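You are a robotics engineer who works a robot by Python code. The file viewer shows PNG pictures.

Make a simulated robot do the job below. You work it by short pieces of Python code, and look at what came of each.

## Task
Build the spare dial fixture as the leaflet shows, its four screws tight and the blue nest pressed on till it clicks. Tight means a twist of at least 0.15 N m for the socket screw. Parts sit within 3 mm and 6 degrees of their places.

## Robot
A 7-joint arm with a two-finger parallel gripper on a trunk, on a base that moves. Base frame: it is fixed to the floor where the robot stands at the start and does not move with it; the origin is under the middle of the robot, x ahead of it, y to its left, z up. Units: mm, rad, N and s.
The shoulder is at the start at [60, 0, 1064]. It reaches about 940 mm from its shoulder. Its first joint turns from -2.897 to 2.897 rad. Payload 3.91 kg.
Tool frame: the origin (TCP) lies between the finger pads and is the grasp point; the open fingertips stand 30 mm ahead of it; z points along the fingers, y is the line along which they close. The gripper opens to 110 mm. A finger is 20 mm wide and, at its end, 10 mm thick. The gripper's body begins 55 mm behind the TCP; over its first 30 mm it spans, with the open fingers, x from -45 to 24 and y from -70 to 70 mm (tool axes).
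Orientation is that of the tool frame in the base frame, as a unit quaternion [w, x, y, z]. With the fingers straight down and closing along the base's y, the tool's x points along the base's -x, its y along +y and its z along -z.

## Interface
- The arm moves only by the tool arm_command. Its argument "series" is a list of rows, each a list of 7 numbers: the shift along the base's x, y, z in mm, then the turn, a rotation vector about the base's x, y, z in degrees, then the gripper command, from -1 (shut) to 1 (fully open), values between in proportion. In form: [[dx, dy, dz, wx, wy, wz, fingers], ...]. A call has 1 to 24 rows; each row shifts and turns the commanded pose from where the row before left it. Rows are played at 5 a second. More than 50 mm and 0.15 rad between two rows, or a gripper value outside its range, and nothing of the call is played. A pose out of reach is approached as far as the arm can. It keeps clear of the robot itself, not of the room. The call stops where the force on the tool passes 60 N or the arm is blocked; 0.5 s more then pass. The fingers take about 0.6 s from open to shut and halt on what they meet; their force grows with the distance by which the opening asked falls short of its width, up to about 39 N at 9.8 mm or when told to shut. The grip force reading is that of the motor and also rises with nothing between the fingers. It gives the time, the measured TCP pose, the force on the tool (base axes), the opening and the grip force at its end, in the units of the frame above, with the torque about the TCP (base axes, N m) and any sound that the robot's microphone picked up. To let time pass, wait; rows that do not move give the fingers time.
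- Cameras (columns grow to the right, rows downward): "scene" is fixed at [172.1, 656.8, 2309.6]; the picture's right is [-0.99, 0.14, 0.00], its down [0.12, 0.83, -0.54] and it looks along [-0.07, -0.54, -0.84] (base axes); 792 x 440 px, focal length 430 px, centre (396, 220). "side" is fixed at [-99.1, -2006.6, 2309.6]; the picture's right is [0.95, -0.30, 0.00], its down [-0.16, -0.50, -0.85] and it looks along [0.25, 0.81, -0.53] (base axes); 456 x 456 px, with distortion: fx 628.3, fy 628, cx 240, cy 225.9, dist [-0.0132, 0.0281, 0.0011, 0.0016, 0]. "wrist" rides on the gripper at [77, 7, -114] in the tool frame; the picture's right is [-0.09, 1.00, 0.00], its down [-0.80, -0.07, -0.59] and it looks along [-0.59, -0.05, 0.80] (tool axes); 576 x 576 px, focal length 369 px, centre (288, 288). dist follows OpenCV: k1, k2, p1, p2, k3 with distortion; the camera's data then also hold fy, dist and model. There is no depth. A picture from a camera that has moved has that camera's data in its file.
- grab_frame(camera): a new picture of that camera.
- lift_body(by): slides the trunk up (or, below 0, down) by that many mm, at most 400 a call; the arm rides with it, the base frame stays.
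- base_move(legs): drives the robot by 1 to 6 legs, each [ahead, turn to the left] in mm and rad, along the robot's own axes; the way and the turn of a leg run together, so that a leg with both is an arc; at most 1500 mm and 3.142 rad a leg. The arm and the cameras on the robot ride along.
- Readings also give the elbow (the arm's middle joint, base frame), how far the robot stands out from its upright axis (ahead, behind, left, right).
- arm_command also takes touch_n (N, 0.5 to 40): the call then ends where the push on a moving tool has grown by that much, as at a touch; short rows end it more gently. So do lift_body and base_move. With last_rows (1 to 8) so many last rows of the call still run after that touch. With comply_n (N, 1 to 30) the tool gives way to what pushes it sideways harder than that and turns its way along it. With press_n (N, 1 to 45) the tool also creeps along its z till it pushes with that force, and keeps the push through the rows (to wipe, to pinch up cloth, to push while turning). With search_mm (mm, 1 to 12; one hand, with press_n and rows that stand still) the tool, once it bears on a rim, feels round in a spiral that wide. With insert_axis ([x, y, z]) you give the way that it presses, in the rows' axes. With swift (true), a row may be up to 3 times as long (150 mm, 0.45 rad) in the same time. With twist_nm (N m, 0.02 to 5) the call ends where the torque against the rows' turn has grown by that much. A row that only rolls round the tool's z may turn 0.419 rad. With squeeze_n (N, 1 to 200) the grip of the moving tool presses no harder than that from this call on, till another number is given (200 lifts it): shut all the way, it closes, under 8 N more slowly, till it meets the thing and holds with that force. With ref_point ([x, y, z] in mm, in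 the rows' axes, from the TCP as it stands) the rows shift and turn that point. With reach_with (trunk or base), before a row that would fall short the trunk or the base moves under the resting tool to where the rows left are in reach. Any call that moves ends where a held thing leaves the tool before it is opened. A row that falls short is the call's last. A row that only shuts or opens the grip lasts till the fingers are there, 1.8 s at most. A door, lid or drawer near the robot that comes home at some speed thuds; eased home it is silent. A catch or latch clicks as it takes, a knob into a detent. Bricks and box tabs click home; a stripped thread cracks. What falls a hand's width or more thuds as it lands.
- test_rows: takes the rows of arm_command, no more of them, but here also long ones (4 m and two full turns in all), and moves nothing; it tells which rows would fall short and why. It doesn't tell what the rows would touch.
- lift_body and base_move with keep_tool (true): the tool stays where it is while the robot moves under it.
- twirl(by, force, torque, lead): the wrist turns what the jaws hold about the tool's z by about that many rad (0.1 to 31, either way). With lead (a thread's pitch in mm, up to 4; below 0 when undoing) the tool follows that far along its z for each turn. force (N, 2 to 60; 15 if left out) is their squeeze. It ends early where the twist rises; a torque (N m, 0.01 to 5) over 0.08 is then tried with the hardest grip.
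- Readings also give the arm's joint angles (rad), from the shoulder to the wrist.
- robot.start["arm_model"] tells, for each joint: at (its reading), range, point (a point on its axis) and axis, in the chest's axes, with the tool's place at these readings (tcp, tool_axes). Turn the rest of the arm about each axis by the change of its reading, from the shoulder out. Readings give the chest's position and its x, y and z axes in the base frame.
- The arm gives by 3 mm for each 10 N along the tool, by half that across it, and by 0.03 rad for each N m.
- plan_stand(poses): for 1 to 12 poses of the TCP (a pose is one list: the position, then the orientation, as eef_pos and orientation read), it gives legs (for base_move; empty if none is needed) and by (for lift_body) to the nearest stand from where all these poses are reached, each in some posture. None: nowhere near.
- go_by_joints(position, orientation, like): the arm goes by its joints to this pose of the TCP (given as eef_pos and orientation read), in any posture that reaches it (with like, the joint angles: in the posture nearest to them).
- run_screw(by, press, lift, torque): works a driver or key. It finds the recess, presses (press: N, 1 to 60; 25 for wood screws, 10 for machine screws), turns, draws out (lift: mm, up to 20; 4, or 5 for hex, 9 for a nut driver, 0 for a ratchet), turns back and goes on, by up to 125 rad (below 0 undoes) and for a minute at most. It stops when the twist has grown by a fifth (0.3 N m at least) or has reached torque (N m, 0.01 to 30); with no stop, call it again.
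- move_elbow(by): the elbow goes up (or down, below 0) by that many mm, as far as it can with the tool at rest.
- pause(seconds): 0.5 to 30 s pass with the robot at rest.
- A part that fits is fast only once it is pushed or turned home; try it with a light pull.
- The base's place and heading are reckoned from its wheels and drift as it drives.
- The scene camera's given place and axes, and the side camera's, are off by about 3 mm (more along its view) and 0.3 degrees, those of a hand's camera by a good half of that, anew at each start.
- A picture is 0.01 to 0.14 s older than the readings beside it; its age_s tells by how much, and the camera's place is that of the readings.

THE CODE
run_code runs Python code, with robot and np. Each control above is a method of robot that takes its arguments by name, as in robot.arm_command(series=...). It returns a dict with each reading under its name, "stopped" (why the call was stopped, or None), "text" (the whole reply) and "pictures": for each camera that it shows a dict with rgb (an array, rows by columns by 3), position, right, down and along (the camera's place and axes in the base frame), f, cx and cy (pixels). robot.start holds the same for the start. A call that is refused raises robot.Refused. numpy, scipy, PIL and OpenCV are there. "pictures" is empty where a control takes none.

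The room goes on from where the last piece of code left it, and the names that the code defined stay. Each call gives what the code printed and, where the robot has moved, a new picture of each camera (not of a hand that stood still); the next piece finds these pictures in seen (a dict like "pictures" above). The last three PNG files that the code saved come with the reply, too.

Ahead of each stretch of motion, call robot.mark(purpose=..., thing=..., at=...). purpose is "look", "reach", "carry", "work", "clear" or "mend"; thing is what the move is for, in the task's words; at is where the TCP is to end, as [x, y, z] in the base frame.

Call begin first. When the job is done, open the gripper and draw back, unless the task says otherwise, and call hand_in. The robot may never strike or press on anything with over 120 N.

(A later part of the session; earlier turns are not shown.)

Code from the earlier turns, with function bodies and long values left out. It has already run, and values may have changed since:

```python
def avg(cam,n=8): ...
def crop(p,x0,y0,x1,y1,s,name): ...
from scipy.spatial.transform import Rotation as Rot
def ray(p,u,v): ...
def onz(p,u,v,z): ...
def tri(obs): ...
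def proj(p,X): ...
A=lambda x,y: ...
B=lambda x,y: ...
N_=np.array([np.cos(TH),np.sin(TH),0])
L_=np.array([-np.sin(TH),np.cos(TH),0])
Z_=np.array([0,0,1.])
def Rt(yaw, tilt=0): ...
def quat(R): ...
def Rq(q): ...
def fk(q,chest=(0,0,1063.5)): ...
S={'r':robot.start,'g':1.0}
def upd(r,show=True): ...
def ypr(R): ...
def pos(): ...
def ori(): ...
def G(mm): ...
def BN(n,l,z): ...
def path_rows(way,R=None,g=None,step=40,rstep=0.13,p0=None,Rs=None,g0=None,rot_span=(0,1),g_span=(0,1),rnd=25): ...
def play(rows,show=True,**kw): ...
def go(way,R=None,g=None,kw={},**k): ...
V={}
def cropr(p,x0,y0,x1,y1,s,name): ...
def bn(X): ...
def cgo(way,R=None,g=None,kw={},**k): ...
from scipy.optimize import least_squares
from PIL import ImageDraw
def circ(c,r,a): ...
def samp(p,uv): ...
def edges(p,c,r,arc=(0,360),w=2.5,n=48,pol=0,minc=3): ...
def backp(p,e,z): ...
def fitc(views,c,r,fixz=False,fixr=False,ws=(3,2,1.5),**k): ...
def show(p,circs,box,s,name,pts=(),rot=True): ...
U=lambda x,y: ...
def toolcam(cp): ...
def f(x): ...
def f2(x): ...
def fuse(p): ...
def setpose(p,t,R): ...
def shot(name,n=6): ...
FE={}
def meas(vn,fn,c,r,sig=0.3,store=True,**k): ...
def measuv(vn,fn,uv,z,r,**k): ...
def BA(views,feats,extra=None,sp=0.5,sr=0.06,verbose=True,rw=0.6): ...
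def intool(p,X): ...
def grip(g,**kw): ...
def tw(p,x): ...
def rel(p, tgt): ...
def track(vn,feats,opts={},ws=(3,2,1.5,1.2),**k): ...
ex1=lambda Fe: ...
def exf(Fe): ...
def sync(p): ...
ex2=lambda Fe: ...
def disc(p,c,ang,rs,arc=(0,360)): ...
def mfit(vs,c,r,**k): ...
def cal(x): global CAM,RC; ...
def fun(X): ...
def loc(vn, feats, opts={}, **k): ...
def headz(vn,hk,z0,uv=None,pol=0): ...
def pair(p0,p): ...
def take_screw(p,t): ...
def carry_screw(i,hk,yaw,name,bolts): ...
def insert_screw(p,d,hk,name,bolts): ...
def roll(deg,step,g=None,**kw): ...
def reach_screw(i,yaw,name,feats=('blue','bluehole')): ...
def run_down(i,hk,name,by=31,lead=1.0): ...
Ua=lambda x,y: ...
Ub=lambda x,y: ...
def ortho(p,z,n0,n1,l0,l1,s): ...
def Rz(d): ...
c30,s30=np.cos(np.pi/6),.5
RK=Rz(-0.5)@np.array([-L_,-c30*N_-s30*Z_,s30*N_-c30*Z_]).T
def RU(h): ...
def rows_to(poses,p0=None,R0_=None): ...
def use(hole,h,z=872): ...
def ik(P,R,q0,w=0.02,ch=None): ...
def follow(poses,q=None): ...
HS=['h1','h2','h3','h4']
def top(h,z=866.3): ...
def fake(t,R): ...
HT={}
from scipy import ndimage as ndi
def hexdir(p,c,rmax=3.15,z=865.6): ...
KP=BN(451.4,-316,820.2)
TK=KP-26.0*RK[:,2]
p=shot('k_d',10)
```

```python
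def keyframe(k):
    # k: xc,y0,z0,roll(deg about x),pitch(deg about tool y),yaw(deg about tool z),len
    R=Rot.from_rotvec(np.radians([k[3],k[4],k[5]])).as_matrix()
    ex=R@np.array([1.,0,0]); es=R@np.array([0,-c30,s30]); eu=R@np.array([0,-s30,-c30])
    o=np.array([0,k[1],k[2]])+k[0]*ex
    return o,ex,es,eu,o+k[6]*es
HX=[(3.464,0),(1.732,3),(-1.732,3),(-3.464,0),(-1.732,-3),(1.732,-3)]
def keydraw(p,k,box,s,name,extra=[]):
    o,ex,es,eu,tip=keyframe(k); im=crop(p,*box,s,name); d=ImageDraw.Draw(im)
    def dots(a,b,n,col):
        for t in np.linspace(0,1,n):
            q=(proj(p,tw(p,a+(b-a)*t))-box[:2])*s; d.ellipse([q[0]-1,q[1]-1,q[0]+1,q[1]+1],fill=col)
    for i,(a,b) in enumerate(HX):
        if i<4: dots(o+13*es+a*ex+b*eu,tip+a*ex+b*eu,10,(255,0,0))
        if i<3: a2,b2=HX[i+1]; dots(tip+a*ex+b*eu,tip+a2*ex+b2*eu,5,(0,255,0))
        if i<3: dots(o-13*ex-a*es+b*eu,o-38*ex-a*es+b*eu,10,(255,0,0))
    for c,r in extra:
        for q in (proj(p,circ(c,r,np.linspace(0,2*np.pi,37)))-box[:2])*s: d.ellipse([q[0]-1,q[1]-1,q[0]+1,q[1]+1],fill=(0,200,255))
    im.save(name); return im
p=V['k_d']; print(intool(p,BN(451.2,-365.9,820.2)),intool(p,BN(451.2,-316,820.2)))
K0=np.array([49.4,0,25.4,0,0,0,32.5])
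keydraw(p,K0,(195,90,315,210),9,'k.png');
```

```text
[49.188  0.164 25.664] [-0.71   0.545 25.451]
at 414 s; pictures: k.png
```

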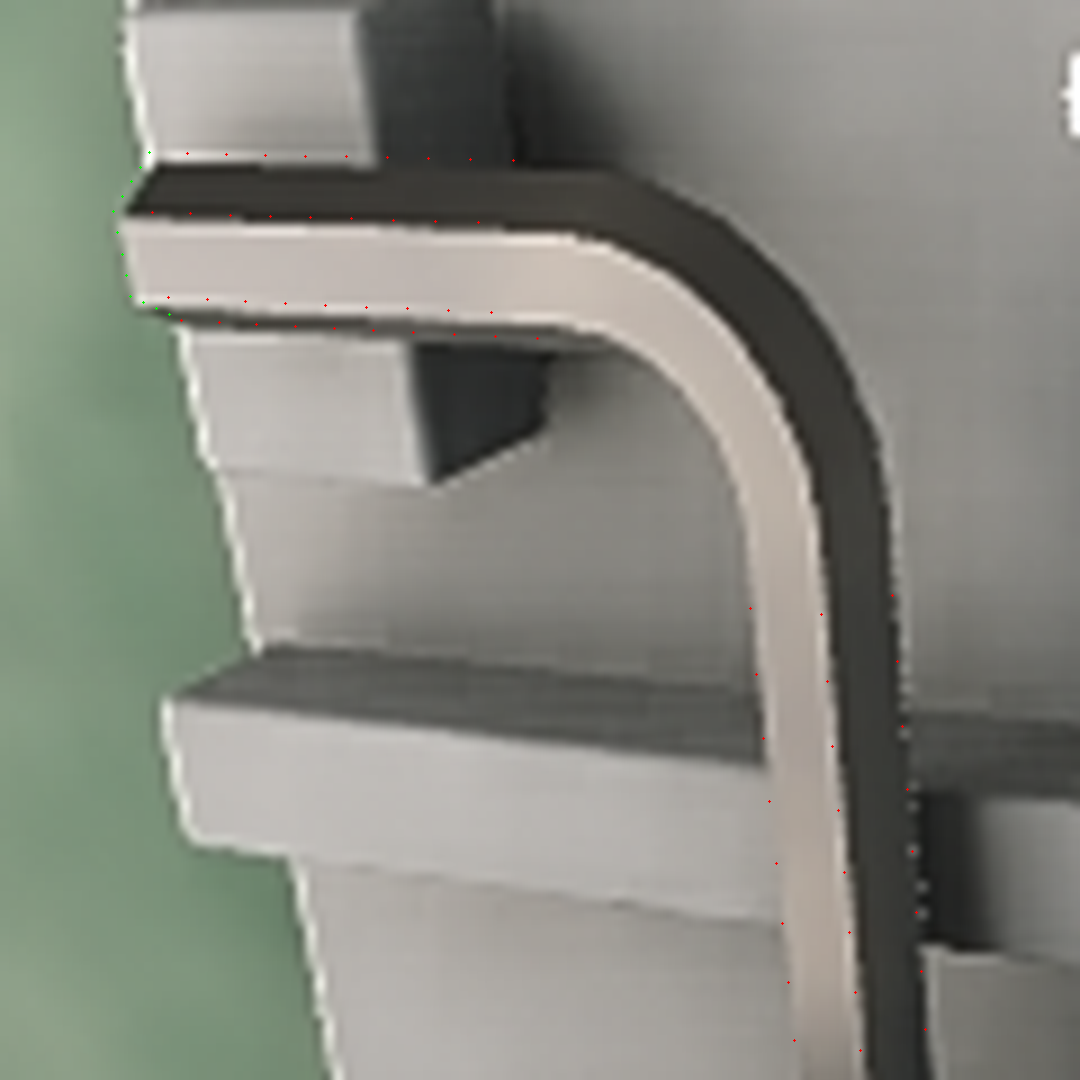

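```python
K0=np.array([49.0,0.15,25.4,0,0,0,32.4]); KK=K0.copy()
def usepose(X,h,k=None):
    o,ex,es,eu,tip=keyframe(KK if k is None else k)
    hv=Rz(h)@N_; W=np.array([np.cross(Z_,hv),-Z_,-hv]).T; R=W@np.array([ex,es,eu]); return np.array(X,float)-R@tip,R
HD={'h3':112.5,'h1':90,'h4':101,'h2':71}
T3,R3=usepose(HT['h3']+[0,0,7],HD['h3']); print(bn(T3),np.linalg.det(R3),np.abs(R3-RU(112.5)).max())
sync(V['k_d']); p0=S['cmd'].copy()
way=[p0+[0,0,60],(p0+T3)/2*[1,1,0]+[0,0,940],T3+[0,0,22],T3]
kwp=dict(rstep=0.14,rot_span=(0.1,0.85),rnd=30,step=32)
rows=path_rows(way,R3,-1,p0=p0,Rs=S['cR'],**kwp)
def simrows(rows,P,R):
    o,ex,es,eu,tip=keyframe(KK); P=P.copy()
    for r in rows:
        P=P+r[:3]; R=Rot.from_rotvec(np.radians(r[3:6])).as_matrix()@R
        print(np.round(bn(P)),'tip',np.round(bn(P+R@tip)),'end',np.round(bn(P+R@(o-92*ex))),'body',round(min((P+R@[x,y,-55])[2] for x in(-45,24) for y in(-70,70))))
simrows(rows,p0,S['cR'])
```

```text
[ 554.216 -152.572  918.27 ] 1.0000000000000002 0.0
[ 439. -317.  851.] tip [ 483. -366.  828.] end [ 452. -274.  829.] body 863
[ 439. -317.  865.] tip [ 483. -366.  843.] end [ 452. -274.  843.] body 878
[ 439. -316.  880.] tip [ 480. -366.  853.] end [ 453. -273.  859.] body 898
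[ 442. -313.  894.] tip [ 476. -363.  860.] end [ 456. -269.  874.] body 919
[ 447. -305.  905.] tip [ 475. -355.  865.] end [ 462. -261.  887.] body 938
[ 454. -295.  913.] tip [ 475. -343.  866.] end [ 471. -250.  896.] body 953
[ 462. -283.  918.] tip [ 475. -330.  867.] end [ 480. -239.  902.] body 965
[ 470. -272.  923.] tip [ 474. -316.  868.] end [ 489. -228.  908.] body 963
[ 478. -261.  928.] tip [ 474. -301.  871.] end [ 499. -217.  915.] body 959
[ 486. -249.  933.] tip [ 474. -285.  874.] end [ 508. -206.  920.] body 954
[ 494. -238.  937.] tip [ 474. -269.  877.] end [ 518. -195.  924.] body 948
[ 503. -226.  939.] tip [ 475. -251.  880.] end [ 528. -184.  927.] body 941
[ 511. -214.  940.] tip [ 476. -233.  882.] end [ 538. -173.  928.] body 933
[ 520. -202.  940.] tip [ 478. -215.  885.] end [ 548. -162.  928.] body 925
[ 528. -190.  940.] tip [ 481. -197.  889.] end [ 558. -151.  928.] body 917
[ 537. -178.  940.] tip [ 484. -178.  893.] end [ 567. -140.  928.] body 909
[ 545. -166.  939.] tip [ 491. -164.  894.] end [ 576. -129.  927.] body 906
[ 553. -155.  934.] tip [ 499. -153.  890.] end [ 584. -118.  922.] body 901
[ 554. -153.  924.] tip [ 500. -151.  879.] end [ 585. -116.  912.] body 891
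[ 554. -153.  918.] tip [ 500. -151.  873.] end [ 585. -116.  906.] body 885
at 414 s; pictures: none, as the robot has not moved
```

```python
robot.mark(purpose='carry',thing='hex key to the far right socket screw',at=(T3-[0,0,10.5]).tolist())
cgo(way,R3,-1,**kwp)
p=shot('k3_a',10)
print([np.round(proj(p,FE[b][0])) for b in ['b1','b2','b3','b4']])
keydraw(p,KK,(150,60,310,200),7,'k.png',[(HT[h],3.7) for h in HS]);
```

```text
t 418.8 pos [570.6, 70.1, 918.9] ypr [44.71  0.17 59.85] F [0.9, 0.1, -0.8] T [0.01, 0.01, -0.03] gap 5.1 gf 38.7 stop None {"joints allow a turn about the tool's z of": [1.396, -5.236], 'stops so far': '1, the hardest at 91 N'}
   read-cmd [-0.084  1.155  0.63 ] bn [ 554.576 -151.47   918.9  ]
k3_a fused [ 555.216 -152.147  918.195] [44.72  0.09 59.86] src-cmd [[0.4, 1.1, 0.6], [1.3, -1.3, -0.3], [1.3, 1.5, -0.6]] [[44.71, 0.17, 59.85], [44.75, 0.1, 59.93], [44.7, -0.02, 59.81]] q [-0.108, 0.92, -0.307, 1.581, -2.405, -1.7, 1.834]
[array([248.,  19.]), array([ -12., -171.]), array([ 16., 155.]), array([237., 177.])]
at 419 s; pictures: scene, wrist, side, k.png
```

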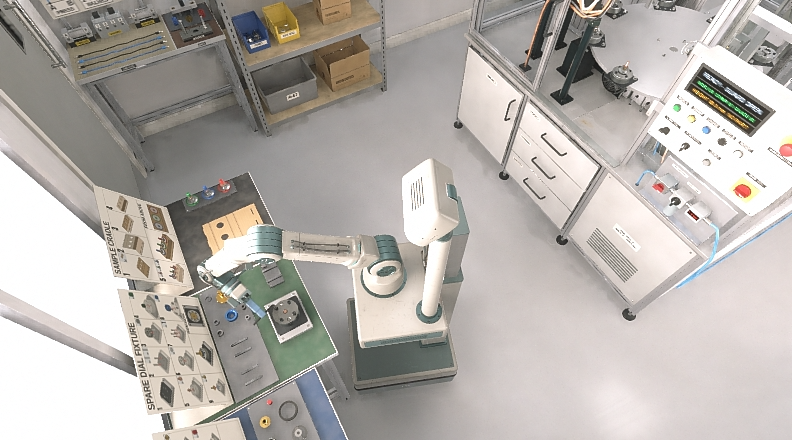

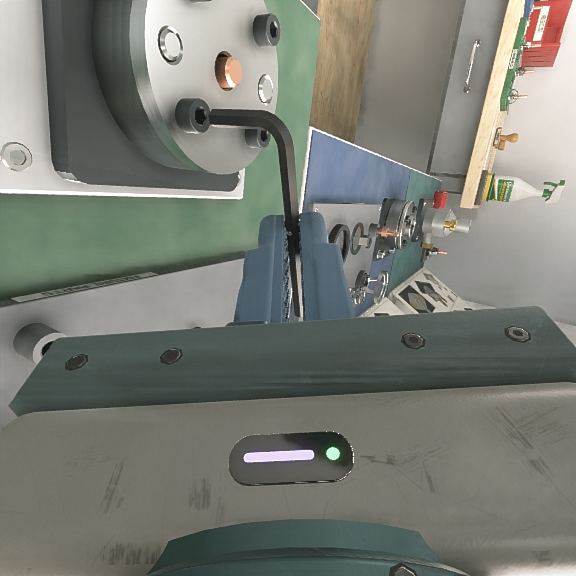

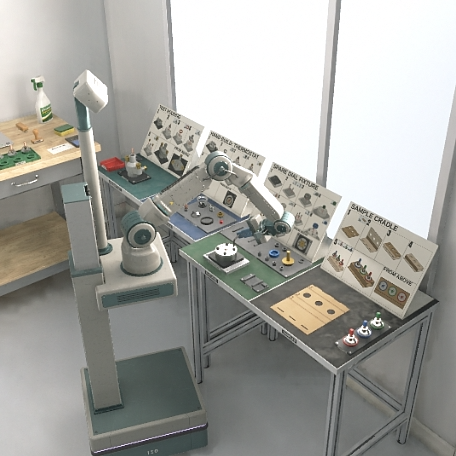

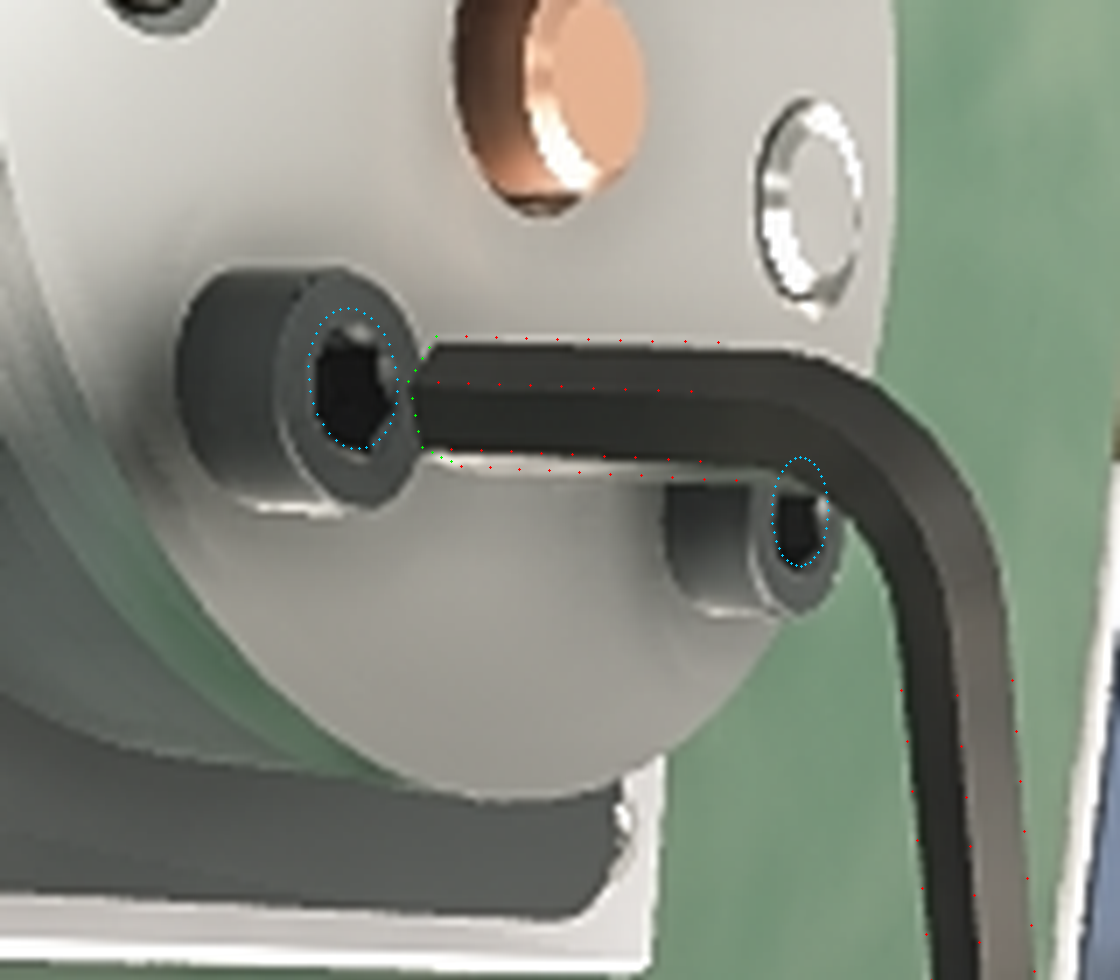

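```python
pa=V['k_a']
for nm,c,r,pol in [('dA',BN(477.3,-94,858.6),7.2,1),('dB',BN(476.8,-160,858.6),6.2,1),('c0',BN(477.5,-127,858.6),7.8,1)]:
    FE[nm]=mfit([pa],c,r,fixz=True,pol=pol,ws=(2.5,2,1.5))
FE['stub']=mfit([pa],BN(478.2,-126.5,863.5),4.8,fixz=True,pol=-1,ws=(2,1.5,1.2))
crim=mfit([pa],FE['crim'][0],45,fixz=True,ws=(2.5,2,1.5),arc=(100,300)) if False else None
def gray(p):
    if 'gr' not in p: p['gr']=ndi.gaussian_filter(p['rgb'].astype(float).mean(2),0.5)
    return p['gr']
def esearch(p,uv,nv,pol,w):
    s=np.arange(-w,w+.01,.1); g=gray(p)
    def smp(d): 
        q=uv[:,None]+nv[:,None]*(s[None,:,None]+d); return ndi.map_coordinates(g,[q[...,1]-.5,q[...,0]-.5],order=3,mode='nearest')
    D=smp(.5)-smp(-.5); D=np.where(pol[:,None]==0,np.abs(D),D*pol[:,None]); i=D.argmax(1)
    ok=(i>0)&(i<len(s)-1)&(D.max(1)>5)&(uv[:,0]>3)&(uv[:,1]>3)&(uv[:,0]<573)&(uv[:,1]<318)
    return uv+nv*s[i][:,None],ok
def fixmodel(p):
    P=[];T=[];O=[];pol=[]; C=p['position']
    def arc(c,r,a0,a1,n,pl):
        for a in np.linspace(a0,a1,n):
            e=np.array([np.cos(a),np.sin(a),0]); P.append(c+r*e);T.append(np.cross(Z_,e));O.append(e);pol.append(pl)
    for h in HS:
        c=HT[h]; a=np.arctan2(*(C-c)[1::-1])
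        arc(c*[1,1,0]+[0,0,858.7],6.42,a-1.35,a+1.35,14,1)
        for sg in(-1,1):
            b=a+sg*np.arccos(6.42/np.linalg.norm((C-c)[:2])); e=np.array([np.cos(b),np.sin(b),0])
            for z in np.linspace(859.5,864.5,5): P.append(c*[1,1,0]+[0,0,z]+6.42*e);T.append(Z_);O.append(e);pol.append(1)
    for nm in('dA','dB','c0'):
        c,r=FE[nm]; a=np.arctan2(*(C-c)[1::-1]); arc(c,r,a-1.7,a+1.7,16,1)
    for nm in('b2','b3'):
        c,r=FE[nm]; arc(c,r,0,6.1,24,1)
    return map(np.array,(P,T,O,pol))
def normals(p,P,T,O):
    uv=proj(p,P); t=proj(p,P+.1*T)-uv; t/=np.linalg.norm(t,axis=1)[:,None]; n=t[:,::-1]*[1,-1]
    sg=np.sign(((proj(p,P+.1*O)-uv)*n).sum(1)); return uv,n*sg[:,None]
def keymask(p,uv):
    o,ex,es,eu,tip=keyframe(KK); pts=[tip-es*t for t in np.linspace(0,26,20)]+[o-ex*t for t in np.linspace(4,92,50)]+[o-3*ex+3*es]
    q=np.array([proj(p,tw(p,x)) for x in pts]); d=np.linalg.norm(uv[:,None]-q[None],axis=2).min(1)
    return (d>12)&~((uv[:,0]>230)&(uv[:,0]<358)&(uv[:,1]>208))
def eloc(vn,draw=None):
    p=V[vn]; x=np.zeros(6)
    def sp(x): setpose(p,p['t0']+x[:3],Rot.from_rotvec(np.radians(x[3:])).as_matrix()@p['R0'])
    for w in(5,3,2,1.5):
        sp(x); P,T,O,pol=fixmodel(p); uv,n=normals(p,P,T,O); e,ok=esearch(p,uv,n,pol,w); ok&=keymask(p,uv)
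        def f(x): sp(x); return np.r_[x/([.7]*3+[.06]*3),((proj(p,P[ok])-e[ok])*n[ok]).sum(1)/.6]
        s=least_squares(f,x,loss='cauchy',f_scale=1.0); x=s.x
    sp(x); print(vn,'eloc d',bn(x[:3]),np.round(x[3:],2),'n',ok.sum(),'res',round(np.median(np.abs(s.fun[6:]))*.6,2)); p['E']=(proj(p,P[ok]),e[ok])
def keyedges(k):
    o,ex,es,eu,tip=keyframe(k); P=[];T=[];O=[];pol=[]
    for t in np.linspace(1.5,18,10):
        for a,b,pl in[(3.464,0,1),(1.732,3,0),(-1.732,3,0)]:
            P.append(tip-t*es+a*ex+b*eu);T.append(es);O.append(ex*np.sign(a));pol.append(pl)
    for t in np.linspace(14,36,10):
        for a,b,pl in[(3.464,0,0),(1.732,3,0),(-1.732,3,1)]:
            P.append(o-t*ex-a*es+b*eu);T.append(ex);O.append(-es*np.sign(a));pol.append(pl)
    for i in(0,1):
        (a,b),(a2,b2)=HX[i],HX[i+1]
        for u in(.25,.4,.55,.7): P.append(tip+(a+(a2-a)*u)*ex+(b+(b2-b)*u)*eu);T.append((a2-a)*ex+(b2-b)*eu);O.append(es);pol.append(1)
    return map(np.array,(P,T,O,pol))
def kfit(vn,k0,tipvis=True,sig=(1,.3,.15,3,3,.5,.05)):
    p=V[vn]; k=k0.copy(); W=lambda X: p['t']+X@p['Rt'].T
    for w in(2,1.5,1.2):
        P,T,O,pol=keyedges(k); uv,n=normals(p,W(P),T@p['Rt'].T,O@p['Rt'].T); e,ok=esearch(p,uv,n,pol,w)
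        if not tipvis: ok[-8:]=False
        def f(x): return np.r_[(x-k0)/sig,((proj(p,W(next(keyedges(x))[ok]))-e[ok])*n[ok]).sum(1)/.6]
        s=least_squares(f,k,loss='soft_l1'); k=s.x
    print(vn,'key',np.round(k,2),'tip',keyframe(k)[4],'n',ok.sum(),ok[-8:].sum(),'res',round(np.median(np.abs(s.fun[7:]))*.6,2)); return k
K0=kfit('k_d',K0,sig=(1,.3,.1,.1,.1,.3,1))
KK=kfit('k3_a',K0,sig=(1,.3,.1,.5,.2,.3,.05))
eloc('k3_a'); p=V['k3_a']
def err(vn,h):
    p=V[vn]; d=tw(p,keyframe(KK)[4])-HT[h]; ex=p['Rt'][:,0]; hv=np.cross(ex,Z_); print('tip-socket: along arm %.2f, along heading %.2f, up %.2f'%(d@ex,d@hv,d[2]),'heading %.1f'%(np.degrees(np.arctan2(hv@L_,hv@N_)))); return d
err('k3_a','h3')
box=(0,0,310,200); im=keydraw(p,KK,box,4.5,'k.png',[(HT[h],3.7) for h in HS]+[FE['stub'],FE['crim']]); d=ImageDraw.Draw(im)
for q in p['E'][0]*4.5: d.ellipse([q[0]-1,q[1]-1,q[0]+1,q[1]+1],fill=(255,0,255))
im.save('k.png')
```

```text
[477.585 -94.198 858.6  ] 7.3 0.03 [48]
[ 477.644 -160.162  858.6  ] 6.3 0.05 [44]
[ 477.643 -127.165  858.6  ] 7.88 0.04 [48]
[ 478.368 -126.669  863.5  ] 5.2 0.08 [46]
k_d key [49.03  0.19 25.4   0.    0.    0.02 32.47] tip [ 49.04  -27.915  41.63 ] n 52 4 res 0.13
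k3_a key [48.8   0.2  25.4   0.06 -0.02 -0.08 32.47] tip [ 48.757 -28.01   41.618] n 68 8 res 0.1
k3_a eloc d [-0.696 -0.358  0.34 ] [ 0.03  0.   -0.01] n 122 res 0.28
tip-socket: along arm -0.51, along heading -0.13, up 7.18 heading 112.4
at 419 s; pictures: k.png
```

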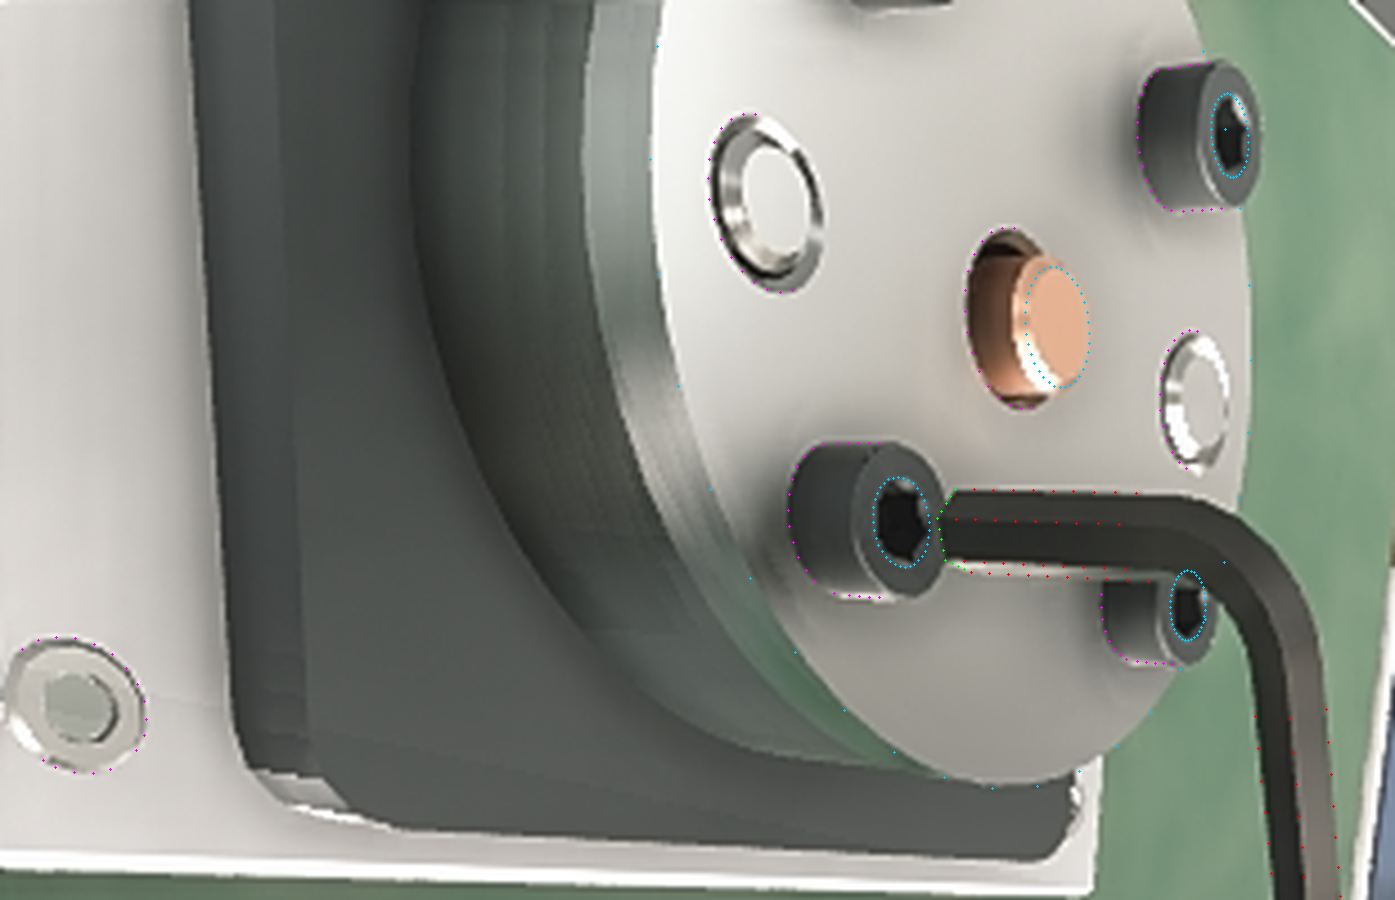

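```python
def tipgo(h,dz,hd=None,off=(0,0),**k):
    hd=HD[h] if hd is None else hd; hv=Rz(hd)@N_
    T,R=usepose(HT[h]+[0,0,dz]+off[0]*np.cross(Z_,hv)+off[1]*hv,hd); return cgo([T],R,-1,**k)
def look(vn,h,tipvis=True,fit=True):
    global KK
    p=shot(vn,8)
    if fit: KK=kfit(vn,KK,tipvis,sig=(.5,.2,.05,1,.3,.3,.02))
    eloc(vn); d=err(vn,h); im=keydraw(p,KK,(165,85,265,150),12,'k.png',[(HT[h],3.7)]); im.rotate(90,expand=True).save('k.png'); return d
sync(V['k3_a']); tipgo('h3',1.5,step=3)
look('k3_b','h3');
```

```text
t 419.4 pos [569.7, 69.1, 914.1] ypr [44.93  0.05 59.86] F [0.9, 0.2, -0.4] T [0.0, -0.01, -0.02] gap 5.1 gf 39.3 stop None {"joints allow a turn about the tool's z of": [1.396, -5.236], 'stops so far': '1, the hardest at 91 N'}
   read-cmd [-0.872  0.317  1.322] bn [ 553.365 -152.055  914.1  ]
k3_b fused [ 554.394 -152.444  913.186] [44.8   0.06 59.82] src-cmd [[-0.7, 0.6, 1.3], [1.0, -1.1, 0.4], [0.7, 1.2, -0.5]] [[44.93, 0.05, 59.86], [44.67, 0.11, 59.79], [44.81, 0.04, 59.81]] q [-0.108, 0.927, -0.307, 1.583, -2.403, -1.691, 1.829]
k3_b key [48.78  0.21 25.4  -0.17 -0.08 -0.08 32.47] tip [ 48.718 -27.938  41.785] n 60 0 res 0.1
k3_b eloc d [-0.483  0.245  0.298] [ 0.05  0.03 -0.08] n 124 res 0.22
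tip-socket: along arm -0.13, along heading 0.56, up 2.09 heading 112.4
at 419 s; pictures: scene, wrist, side, k.png
```

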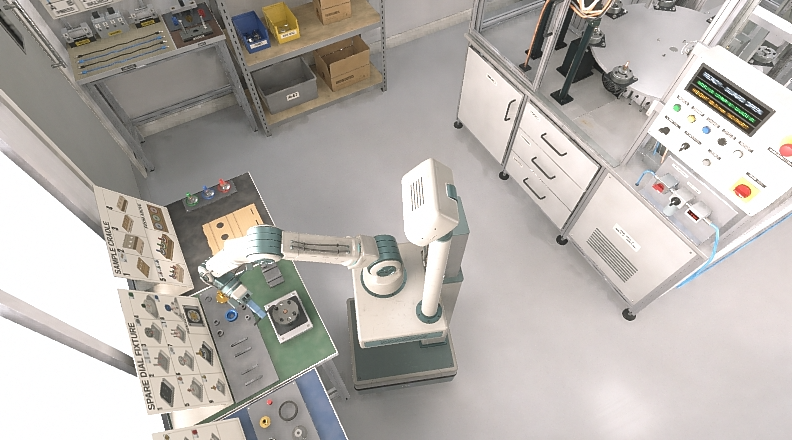

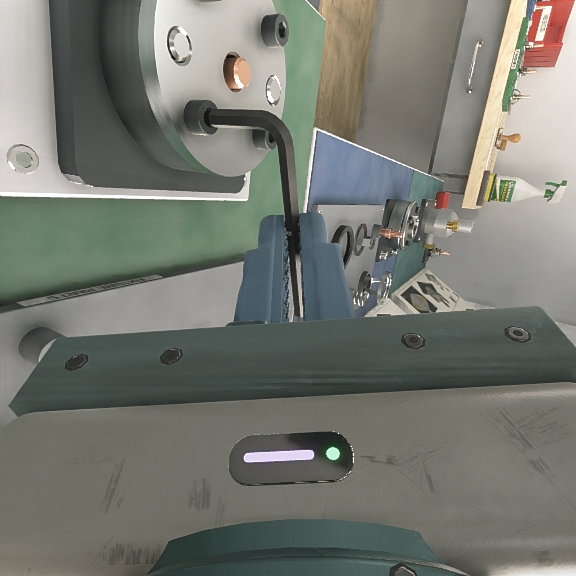

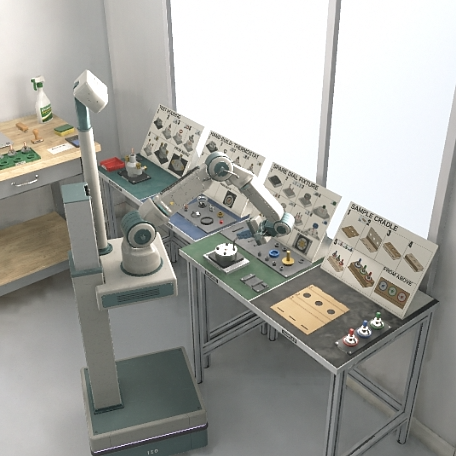

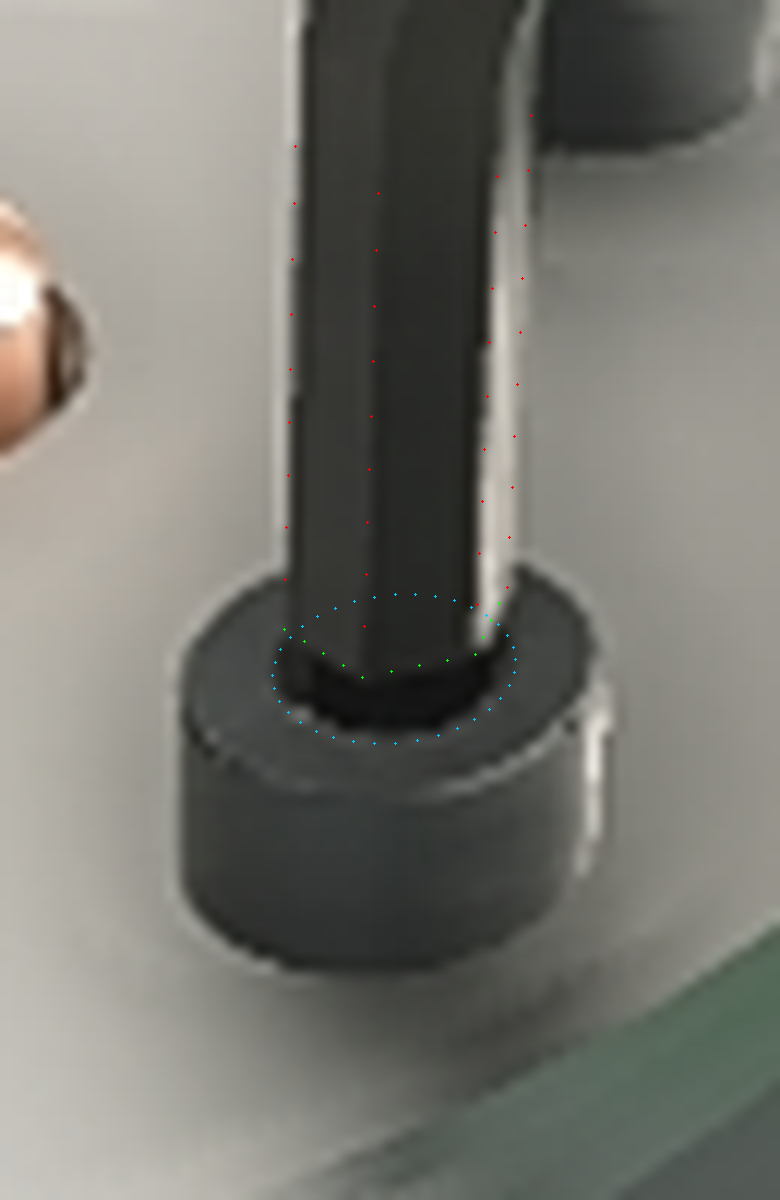

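```python
def meanFT(n=40):
    F=[];T=[]
    for i in range(n):
        r=robot.grab_frame(camera='side')
        if 'force' not in r: return None
        F.append(r['force']);T.append(r['torque'])
    return np.mean(F,0),np.mean(T,0),np.std(F,0),np.std(T,0)
print(meanFT(12))
sync(V['k3_b'])
robot.mark(purpose='work',thing='tighten the far right socket screw with the hex key',at=(T3-[0,0,10.5]).tolist())
tipgo('h3',-3.6,off=(0,0.1),step=1.0,kw=dict(touch_n=2.5))
look('k3_c','h3',False); print(meanFT(12))
```

```text
None
t 421.8 pos [570.2, 69.2, 907.9] ypr [44.93  0.05 59.86] F [0.3, -0.4, -0.3] T [-0.01, -0.02, -0.01] gap 5.1 gf 38.9 stop stopped in row 8: the force on the tool changed by as much as was asked; the commanded pose now lies on the row's line, as far along as the tool got {"joints allow a turn about the tool's z of": [1.396, -5.236], 'stops so far': '1, the hardest at 91 N', 'stopped in row 8': "the force on the tool changed by as much as was asked; the commanded pose now lies on the row's line, as far along as the tool got"}
   read-cmd [0. 0. 0.] bn [ 553.865 -152.152  907.9  ]
k3_c fused [ 554.123 -152.551  906.684] [44.86  0.1  59.84] src-cmd [[0.0, 0.0, 0.0], [0.9, -1.0, -1.7], [-0.1, -0.2, -2.0]] [[44.93, 0.05, 59.86], [44.85, 0.14, 59.86], [44.8, 0.11, 59.8]] q [-0.108, 0.941, -0.305, 1.58, -2.402, -1.684, 1.822]
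k3_c key [48.75  0.21 25.4  -0.42 -0.07 -0.08 32.47] tip [ 48.695 -27.863  41.902] n 55 0 res 0.15
k3_c eloc d [-0.272 -0.041  0.287] [ 0.14  0.02 -0.12] n 120 res 0.22
tip-socket: along arm 0.03, along heading 0.41, up -4.42 heading 112.5
None
at 422 s; pictures: scene, wrist, side, k.png
```

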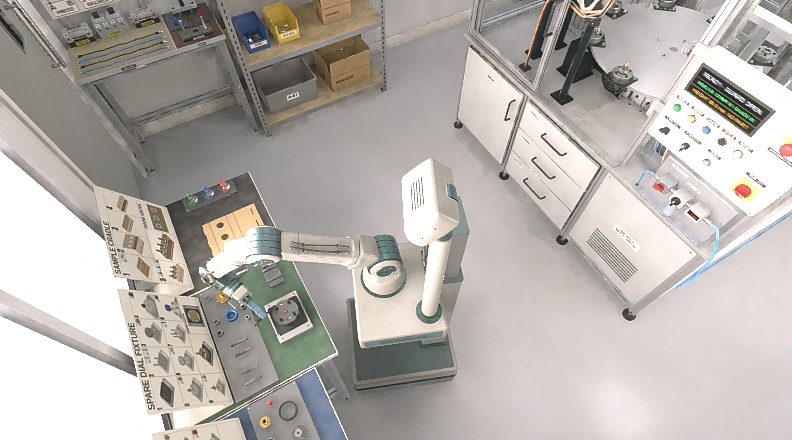

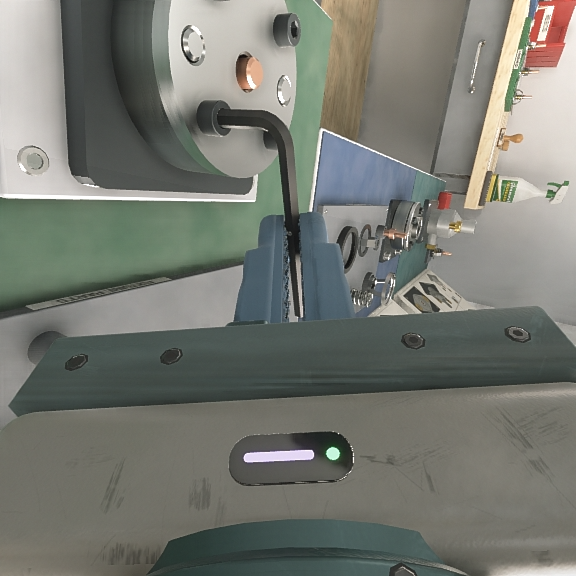

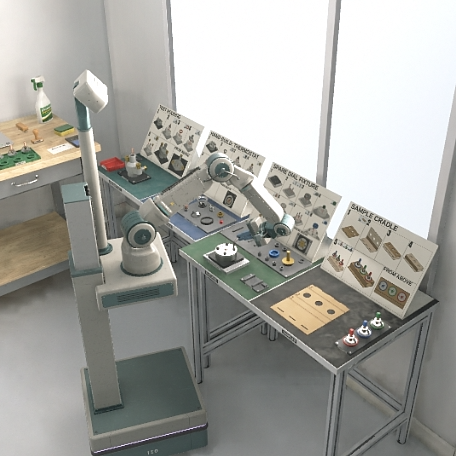

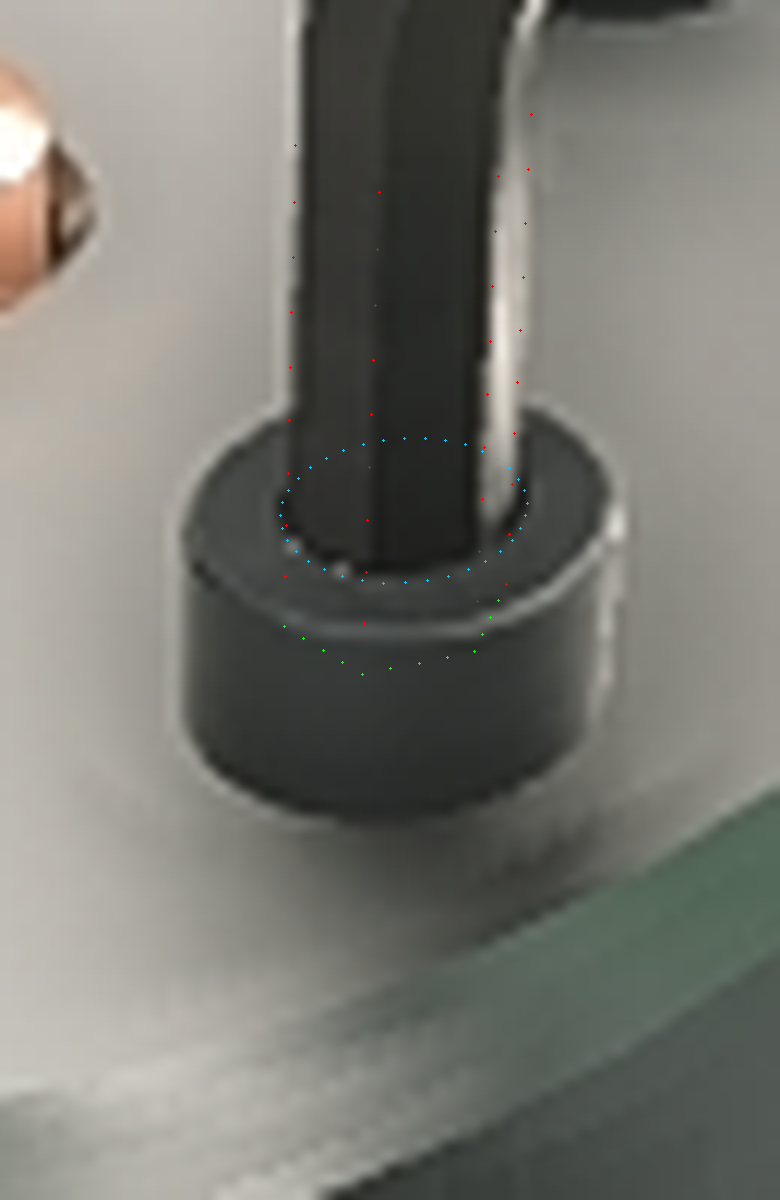

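```python
print(robot.test_rows(series=[[0,0,0,0,0,0,-1]]).keys())
def twist(r=None):
    r=S['r'] if r is None else r; F=np.array(r.get('mean force',r['force'])); T=np.array(r['torque']); R=ori()
    d=-(R@keyframe(KK)[4])/1000; M=T+np.cross(d,F); ex=R[:,0]; hv=np.cross(ex,Z_)
    print('   twist about screw %.3f (pure %.2f) F along arm %.1f, along heading %.1f, up %.1f'%(M[2],T[2],F@ex,F@hv,F[2])); return M[2]
def turn(deg,step=2,still=0,**kw):
    n=int(np.ceil(abs(deg)/step)); ref=S['cR']@keyframe(KK)[4]
    r=play([[0,0,0,0,0,deg/n,-1]]*n+[[0,0,0,0,0,0,-1]]*still,ref_point=ref.tolist(),**kw)
    if r['stopped']: S['cmd']=pos();S['cR']=ori()
    else: S['cmd']=S['cmd']+ref-Rz(deg)@ref; S['cR']=Rz(deg)@S['cR']
    return twist(r)
sync(V['k3_c'])
turn(-10,2,twist_nm=0.25)
look('k3_d','h3',False);
```

```text
dict_keys(['stopped', 'text', 'every row is in reach', 'pictures'])
t 423.0 pos [572.7, 61.1, 906.9] ypr [35.53  0.06 59.99] F [-1.3, 2.3, 0.9] T [0.18, -0.09, 0.23] gap 5.1 gf 39.0 stop None {"joints allow a turn about the tool's z of": [1.396, -5.236], 'stops so far': '1, the hardest at 91 N'}
   twist about screw 0.364 (pure 0.23) F along arm -0.3, along heading 2.6, up 0.9
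k3_d fused [ 553.269 -160.837  906.369] [35.52  0.05 60.08] src-cmd [[0.4, 1.3, -0.1], [1.7, 0.3, -0.5], [-0.3, 1.5, -1.2]] [[35.53, 0.06, 59.99], [35.5, 0.07, 60.15], [35.53, 0.03, 60.1]] q [-0.073, 0.918, -0.321, 1.644, -2.304, -1.641, 1.854]
k3_d key [48.63  0.15 25.4  -1.23  0.05 -0.31 32.47] tip [ 48.49  -27.88   42.198] n 54 0 res 0.19
k3_d eloc d [-0.417  0.234  0.834] [0.06 0.01 0.03] n 107 res 0.26
tip-socket: along arm -0.23, along heading 1.28, up -4.27 heading 103.3
at 423 s; pictures: scene, wrist, side, k.png
```

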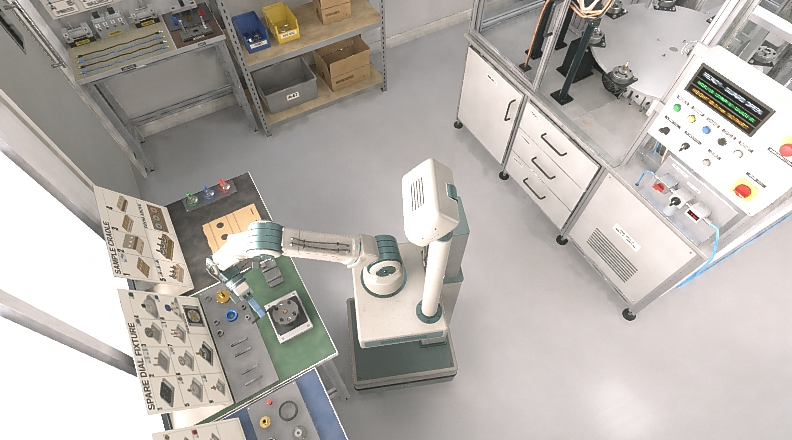

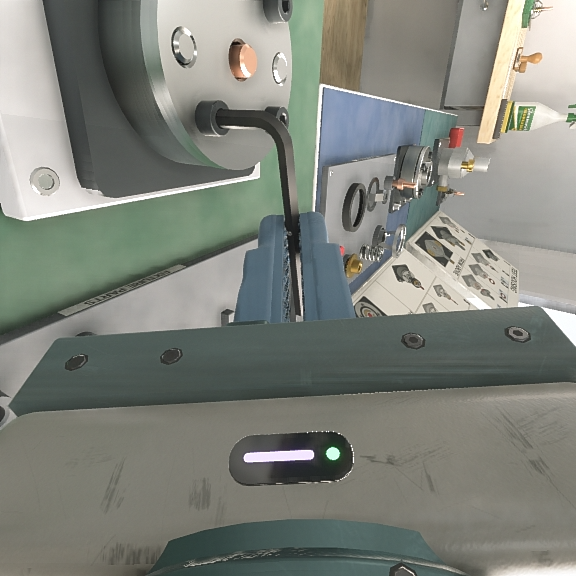

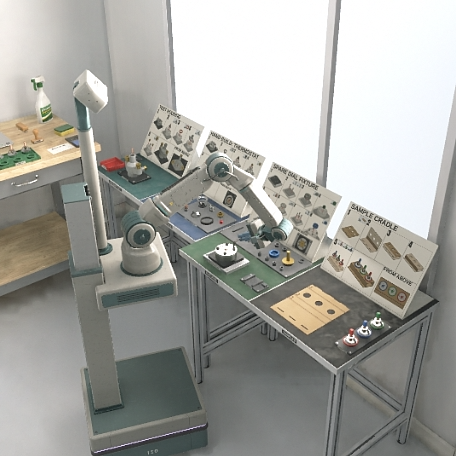

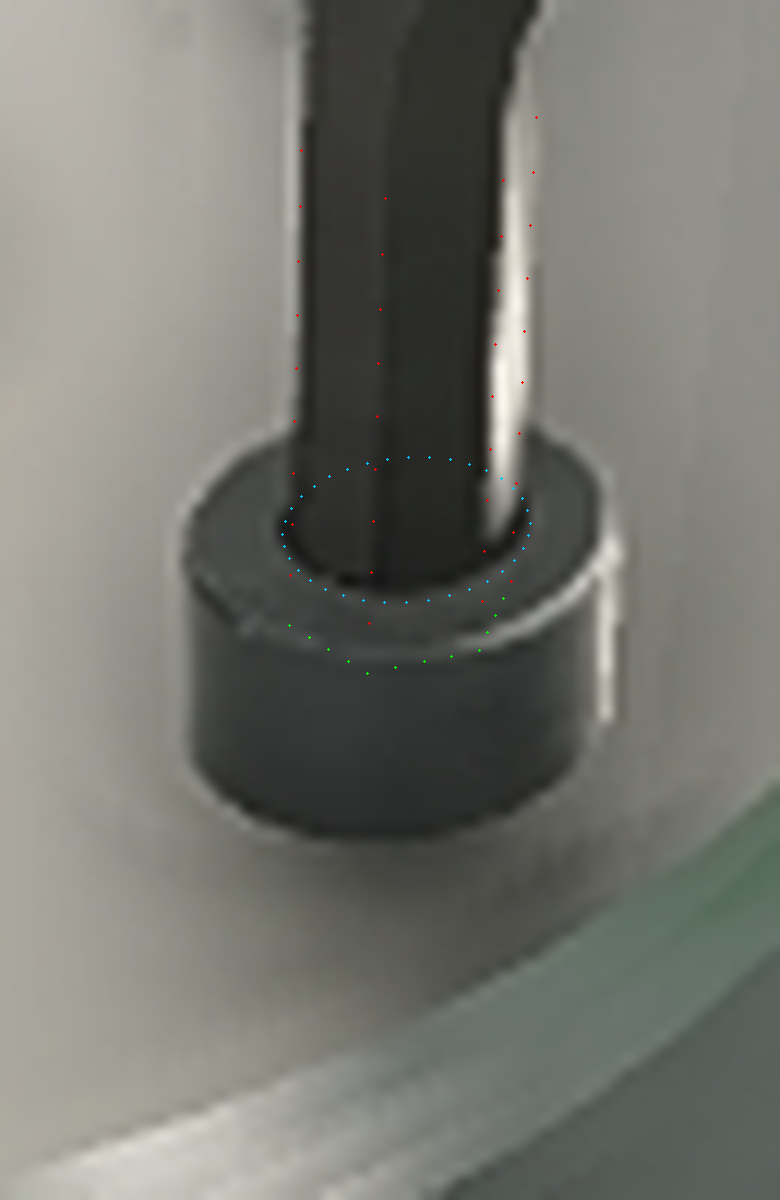

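```python
turn(2.6,2.6)
look('k3_e','h3',False);
for vn in ['k3_c','k3_d','k3_e']: kfit(vn,np.array([48.8,.2,25.4,0,0,-.08,32.47]),False,sig=(1,.2,.3,3,3,1,.02))
```

```text
t 423.6 pos [572.6, 63.1, 907.8] ypr [37.46  0.08 59.92] F [0.7, 2.0, -0.3] T [0.13, -0.09, -0.09] gap 5.1 gf 39.0 stop None {"joints allow a turn about the tool's z of": [1.396, -5.236], 'stops so far': '1, the hardest at 91 N'}
   twist about screw 0.006 (pure -0.09) F along arm -1.8, along heading 1.2, up -0.3
k3_e fused [ 553.772 -159.416  906.648] [37.32  0.1  59.95] src-cmd [[0.6, 0.8, 0.8], [1.5, -0.6, -0.6], [-0.3, 0.0, -1.2]] [[37.46, 0.08, 59.92], [37.27, 0.08, 59.98], [37.24, 0.13, 59.96]] q [-0.08, 0.922, -0.319, 1.632, -2.323, -1.648, 1.848]
k3_e key [48.64  0.23 25.4  -1.74  0.17 -0.18 32.47] tip [ 48.605 -27.537  42.345] n 54 0 res 0.19
k3_e eloc d [-0.428  0.416  0.389] [0.02 0.01 0.01] n 108 res 0.2
tip-socket: along arm -0.26, along heading 1.37, up -4.21 heading 105.1
k3_c key [48.65  0.23 25.43 -1.37  0.2  -0.04 32.47] tip [ 48.693 -27.526  42.165] n 56 0 res 0.13
k3_d key [48.71  0.25 25.42 -1.22  0.68 -0.53 32.47] tip [ 48.643 -27.976  41.679] n 52 0 res 0.17
k3_e key [48.65  0.26 25.43 -2.08  1.19 -0.18 32.47] tip [ 48.898 -27.417  41.664] n 54 0 res 0.18
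at 424 s; pictures: scene, wrist, side, k.png
```

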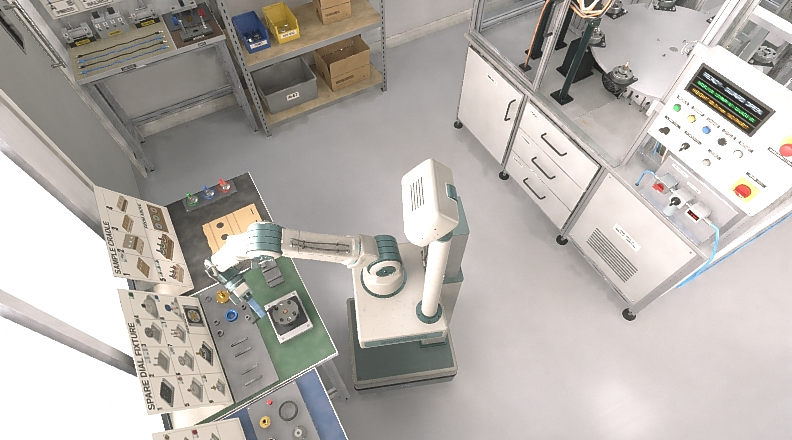

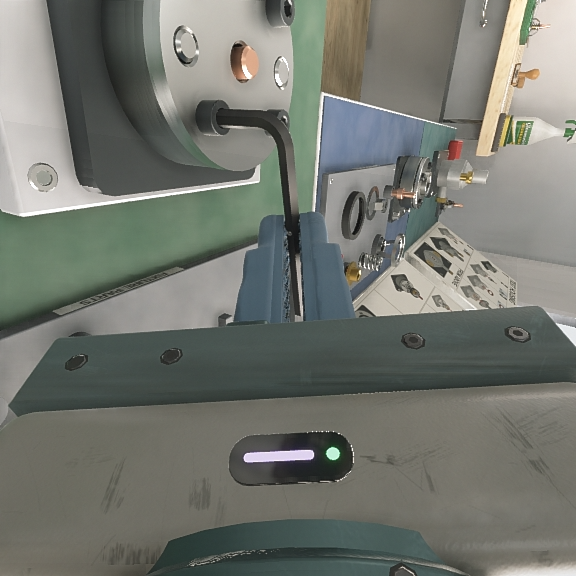

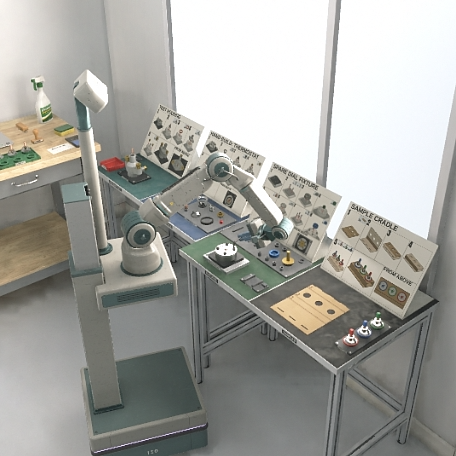

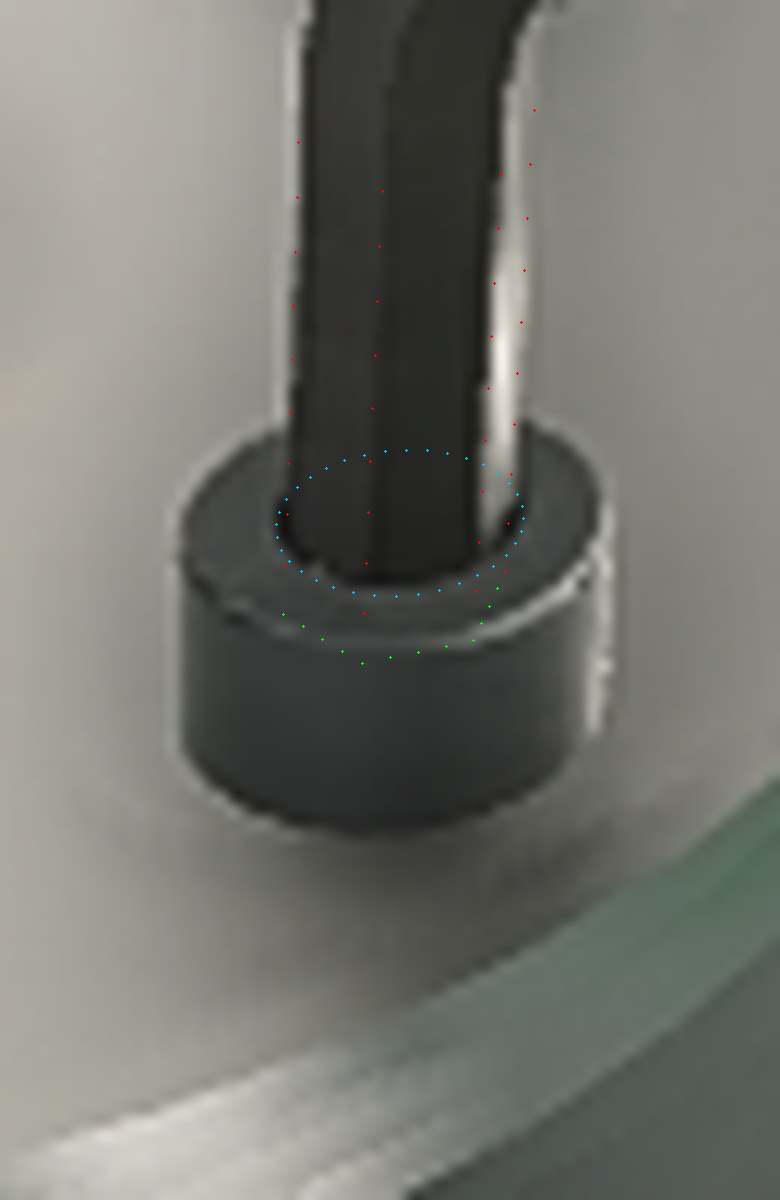

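```python
KK=np.array([48.65,.22,25.4,-0.6,0.9,-.1,32.47])
def nextscrew(h,name,vn,dz=3.0):
    T,R=usepose(HT[h]+[0,0,dz],HD[h]); p0=S['cmd'].copy()
    robot.mark(purpose='carry',thing='hex key to the %s socket screw'%name,at=T.tolist())
    r=cgo([p0+[0,0,7]],None,-1,step=2.5,kw=dict(touch_n=5))
    if r['stopped']: return look(vn,h,False)
    cgo([p0+[0,0,14],T+[0,0,6],T],R,-1,step=18,rnd=6,rstep=0.09,rot_span=(.1,.9),kw=dict(touch_n=4) if False else {})
    return look(vn,h)
sync(V['k3_e'])
nextscrew('h1','near left','k1_a',4.0);
```

```text
t 424.9 pos [573.0, 61.6, 910.3] ypr [37.25  0.16 60.05] F [-0.5, 0.7, 3.9] T [-0.02, 0.16, 0.01] gap 5.1 gf 39.0 stop stopped in row 4: the force on the tool changed by as much as was asked; the commanded pose now lies on the row's line, as far along as the tool got {"joints allow a turn about the tool's z of": [1.396, -5.236], 'stops so far': '1, the hardest at 91 N', 'stopped in row 4': "the force on the tool changed by as much as was asked; the commanded pose now lies on the row's line, as far along as the tool got"}
   read-cmd [0. 0. 0.] bn [ 553.575 -160.246  910.3  ]
k1_a fused [ 553.583 -160.097  910.327] [37.21  0.23 60.1 ] src-cmd [[0.0, 0.0, 0.0], [0.5, -0.6, -0.0], [-0.4, 1.1, 0.1]] [[37.25, 0.16, 60.05], [37.23, 0.26, 60.13], [37.16, 0.28, 60.11]] q [-0.08, 0.916, -0.321, 1.632, -2.325, -1.656, 1.854]
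k1_a key [48.77  0.27 25.4  -0.67  0.87 -0.02 32.47] tip [ 49.002 -27.68   41.221] n 59 0 res 0.11
k1_a eloc d [-0.763  0.151  0.567] [ 0.03 -0.01  0.13] n 112 res 0.26
tip-socket: along arm -31.55, along heading -58.71, up 0.23 heading 105.1
at 425 s; pictures: scene, wrist, side, k.png
```

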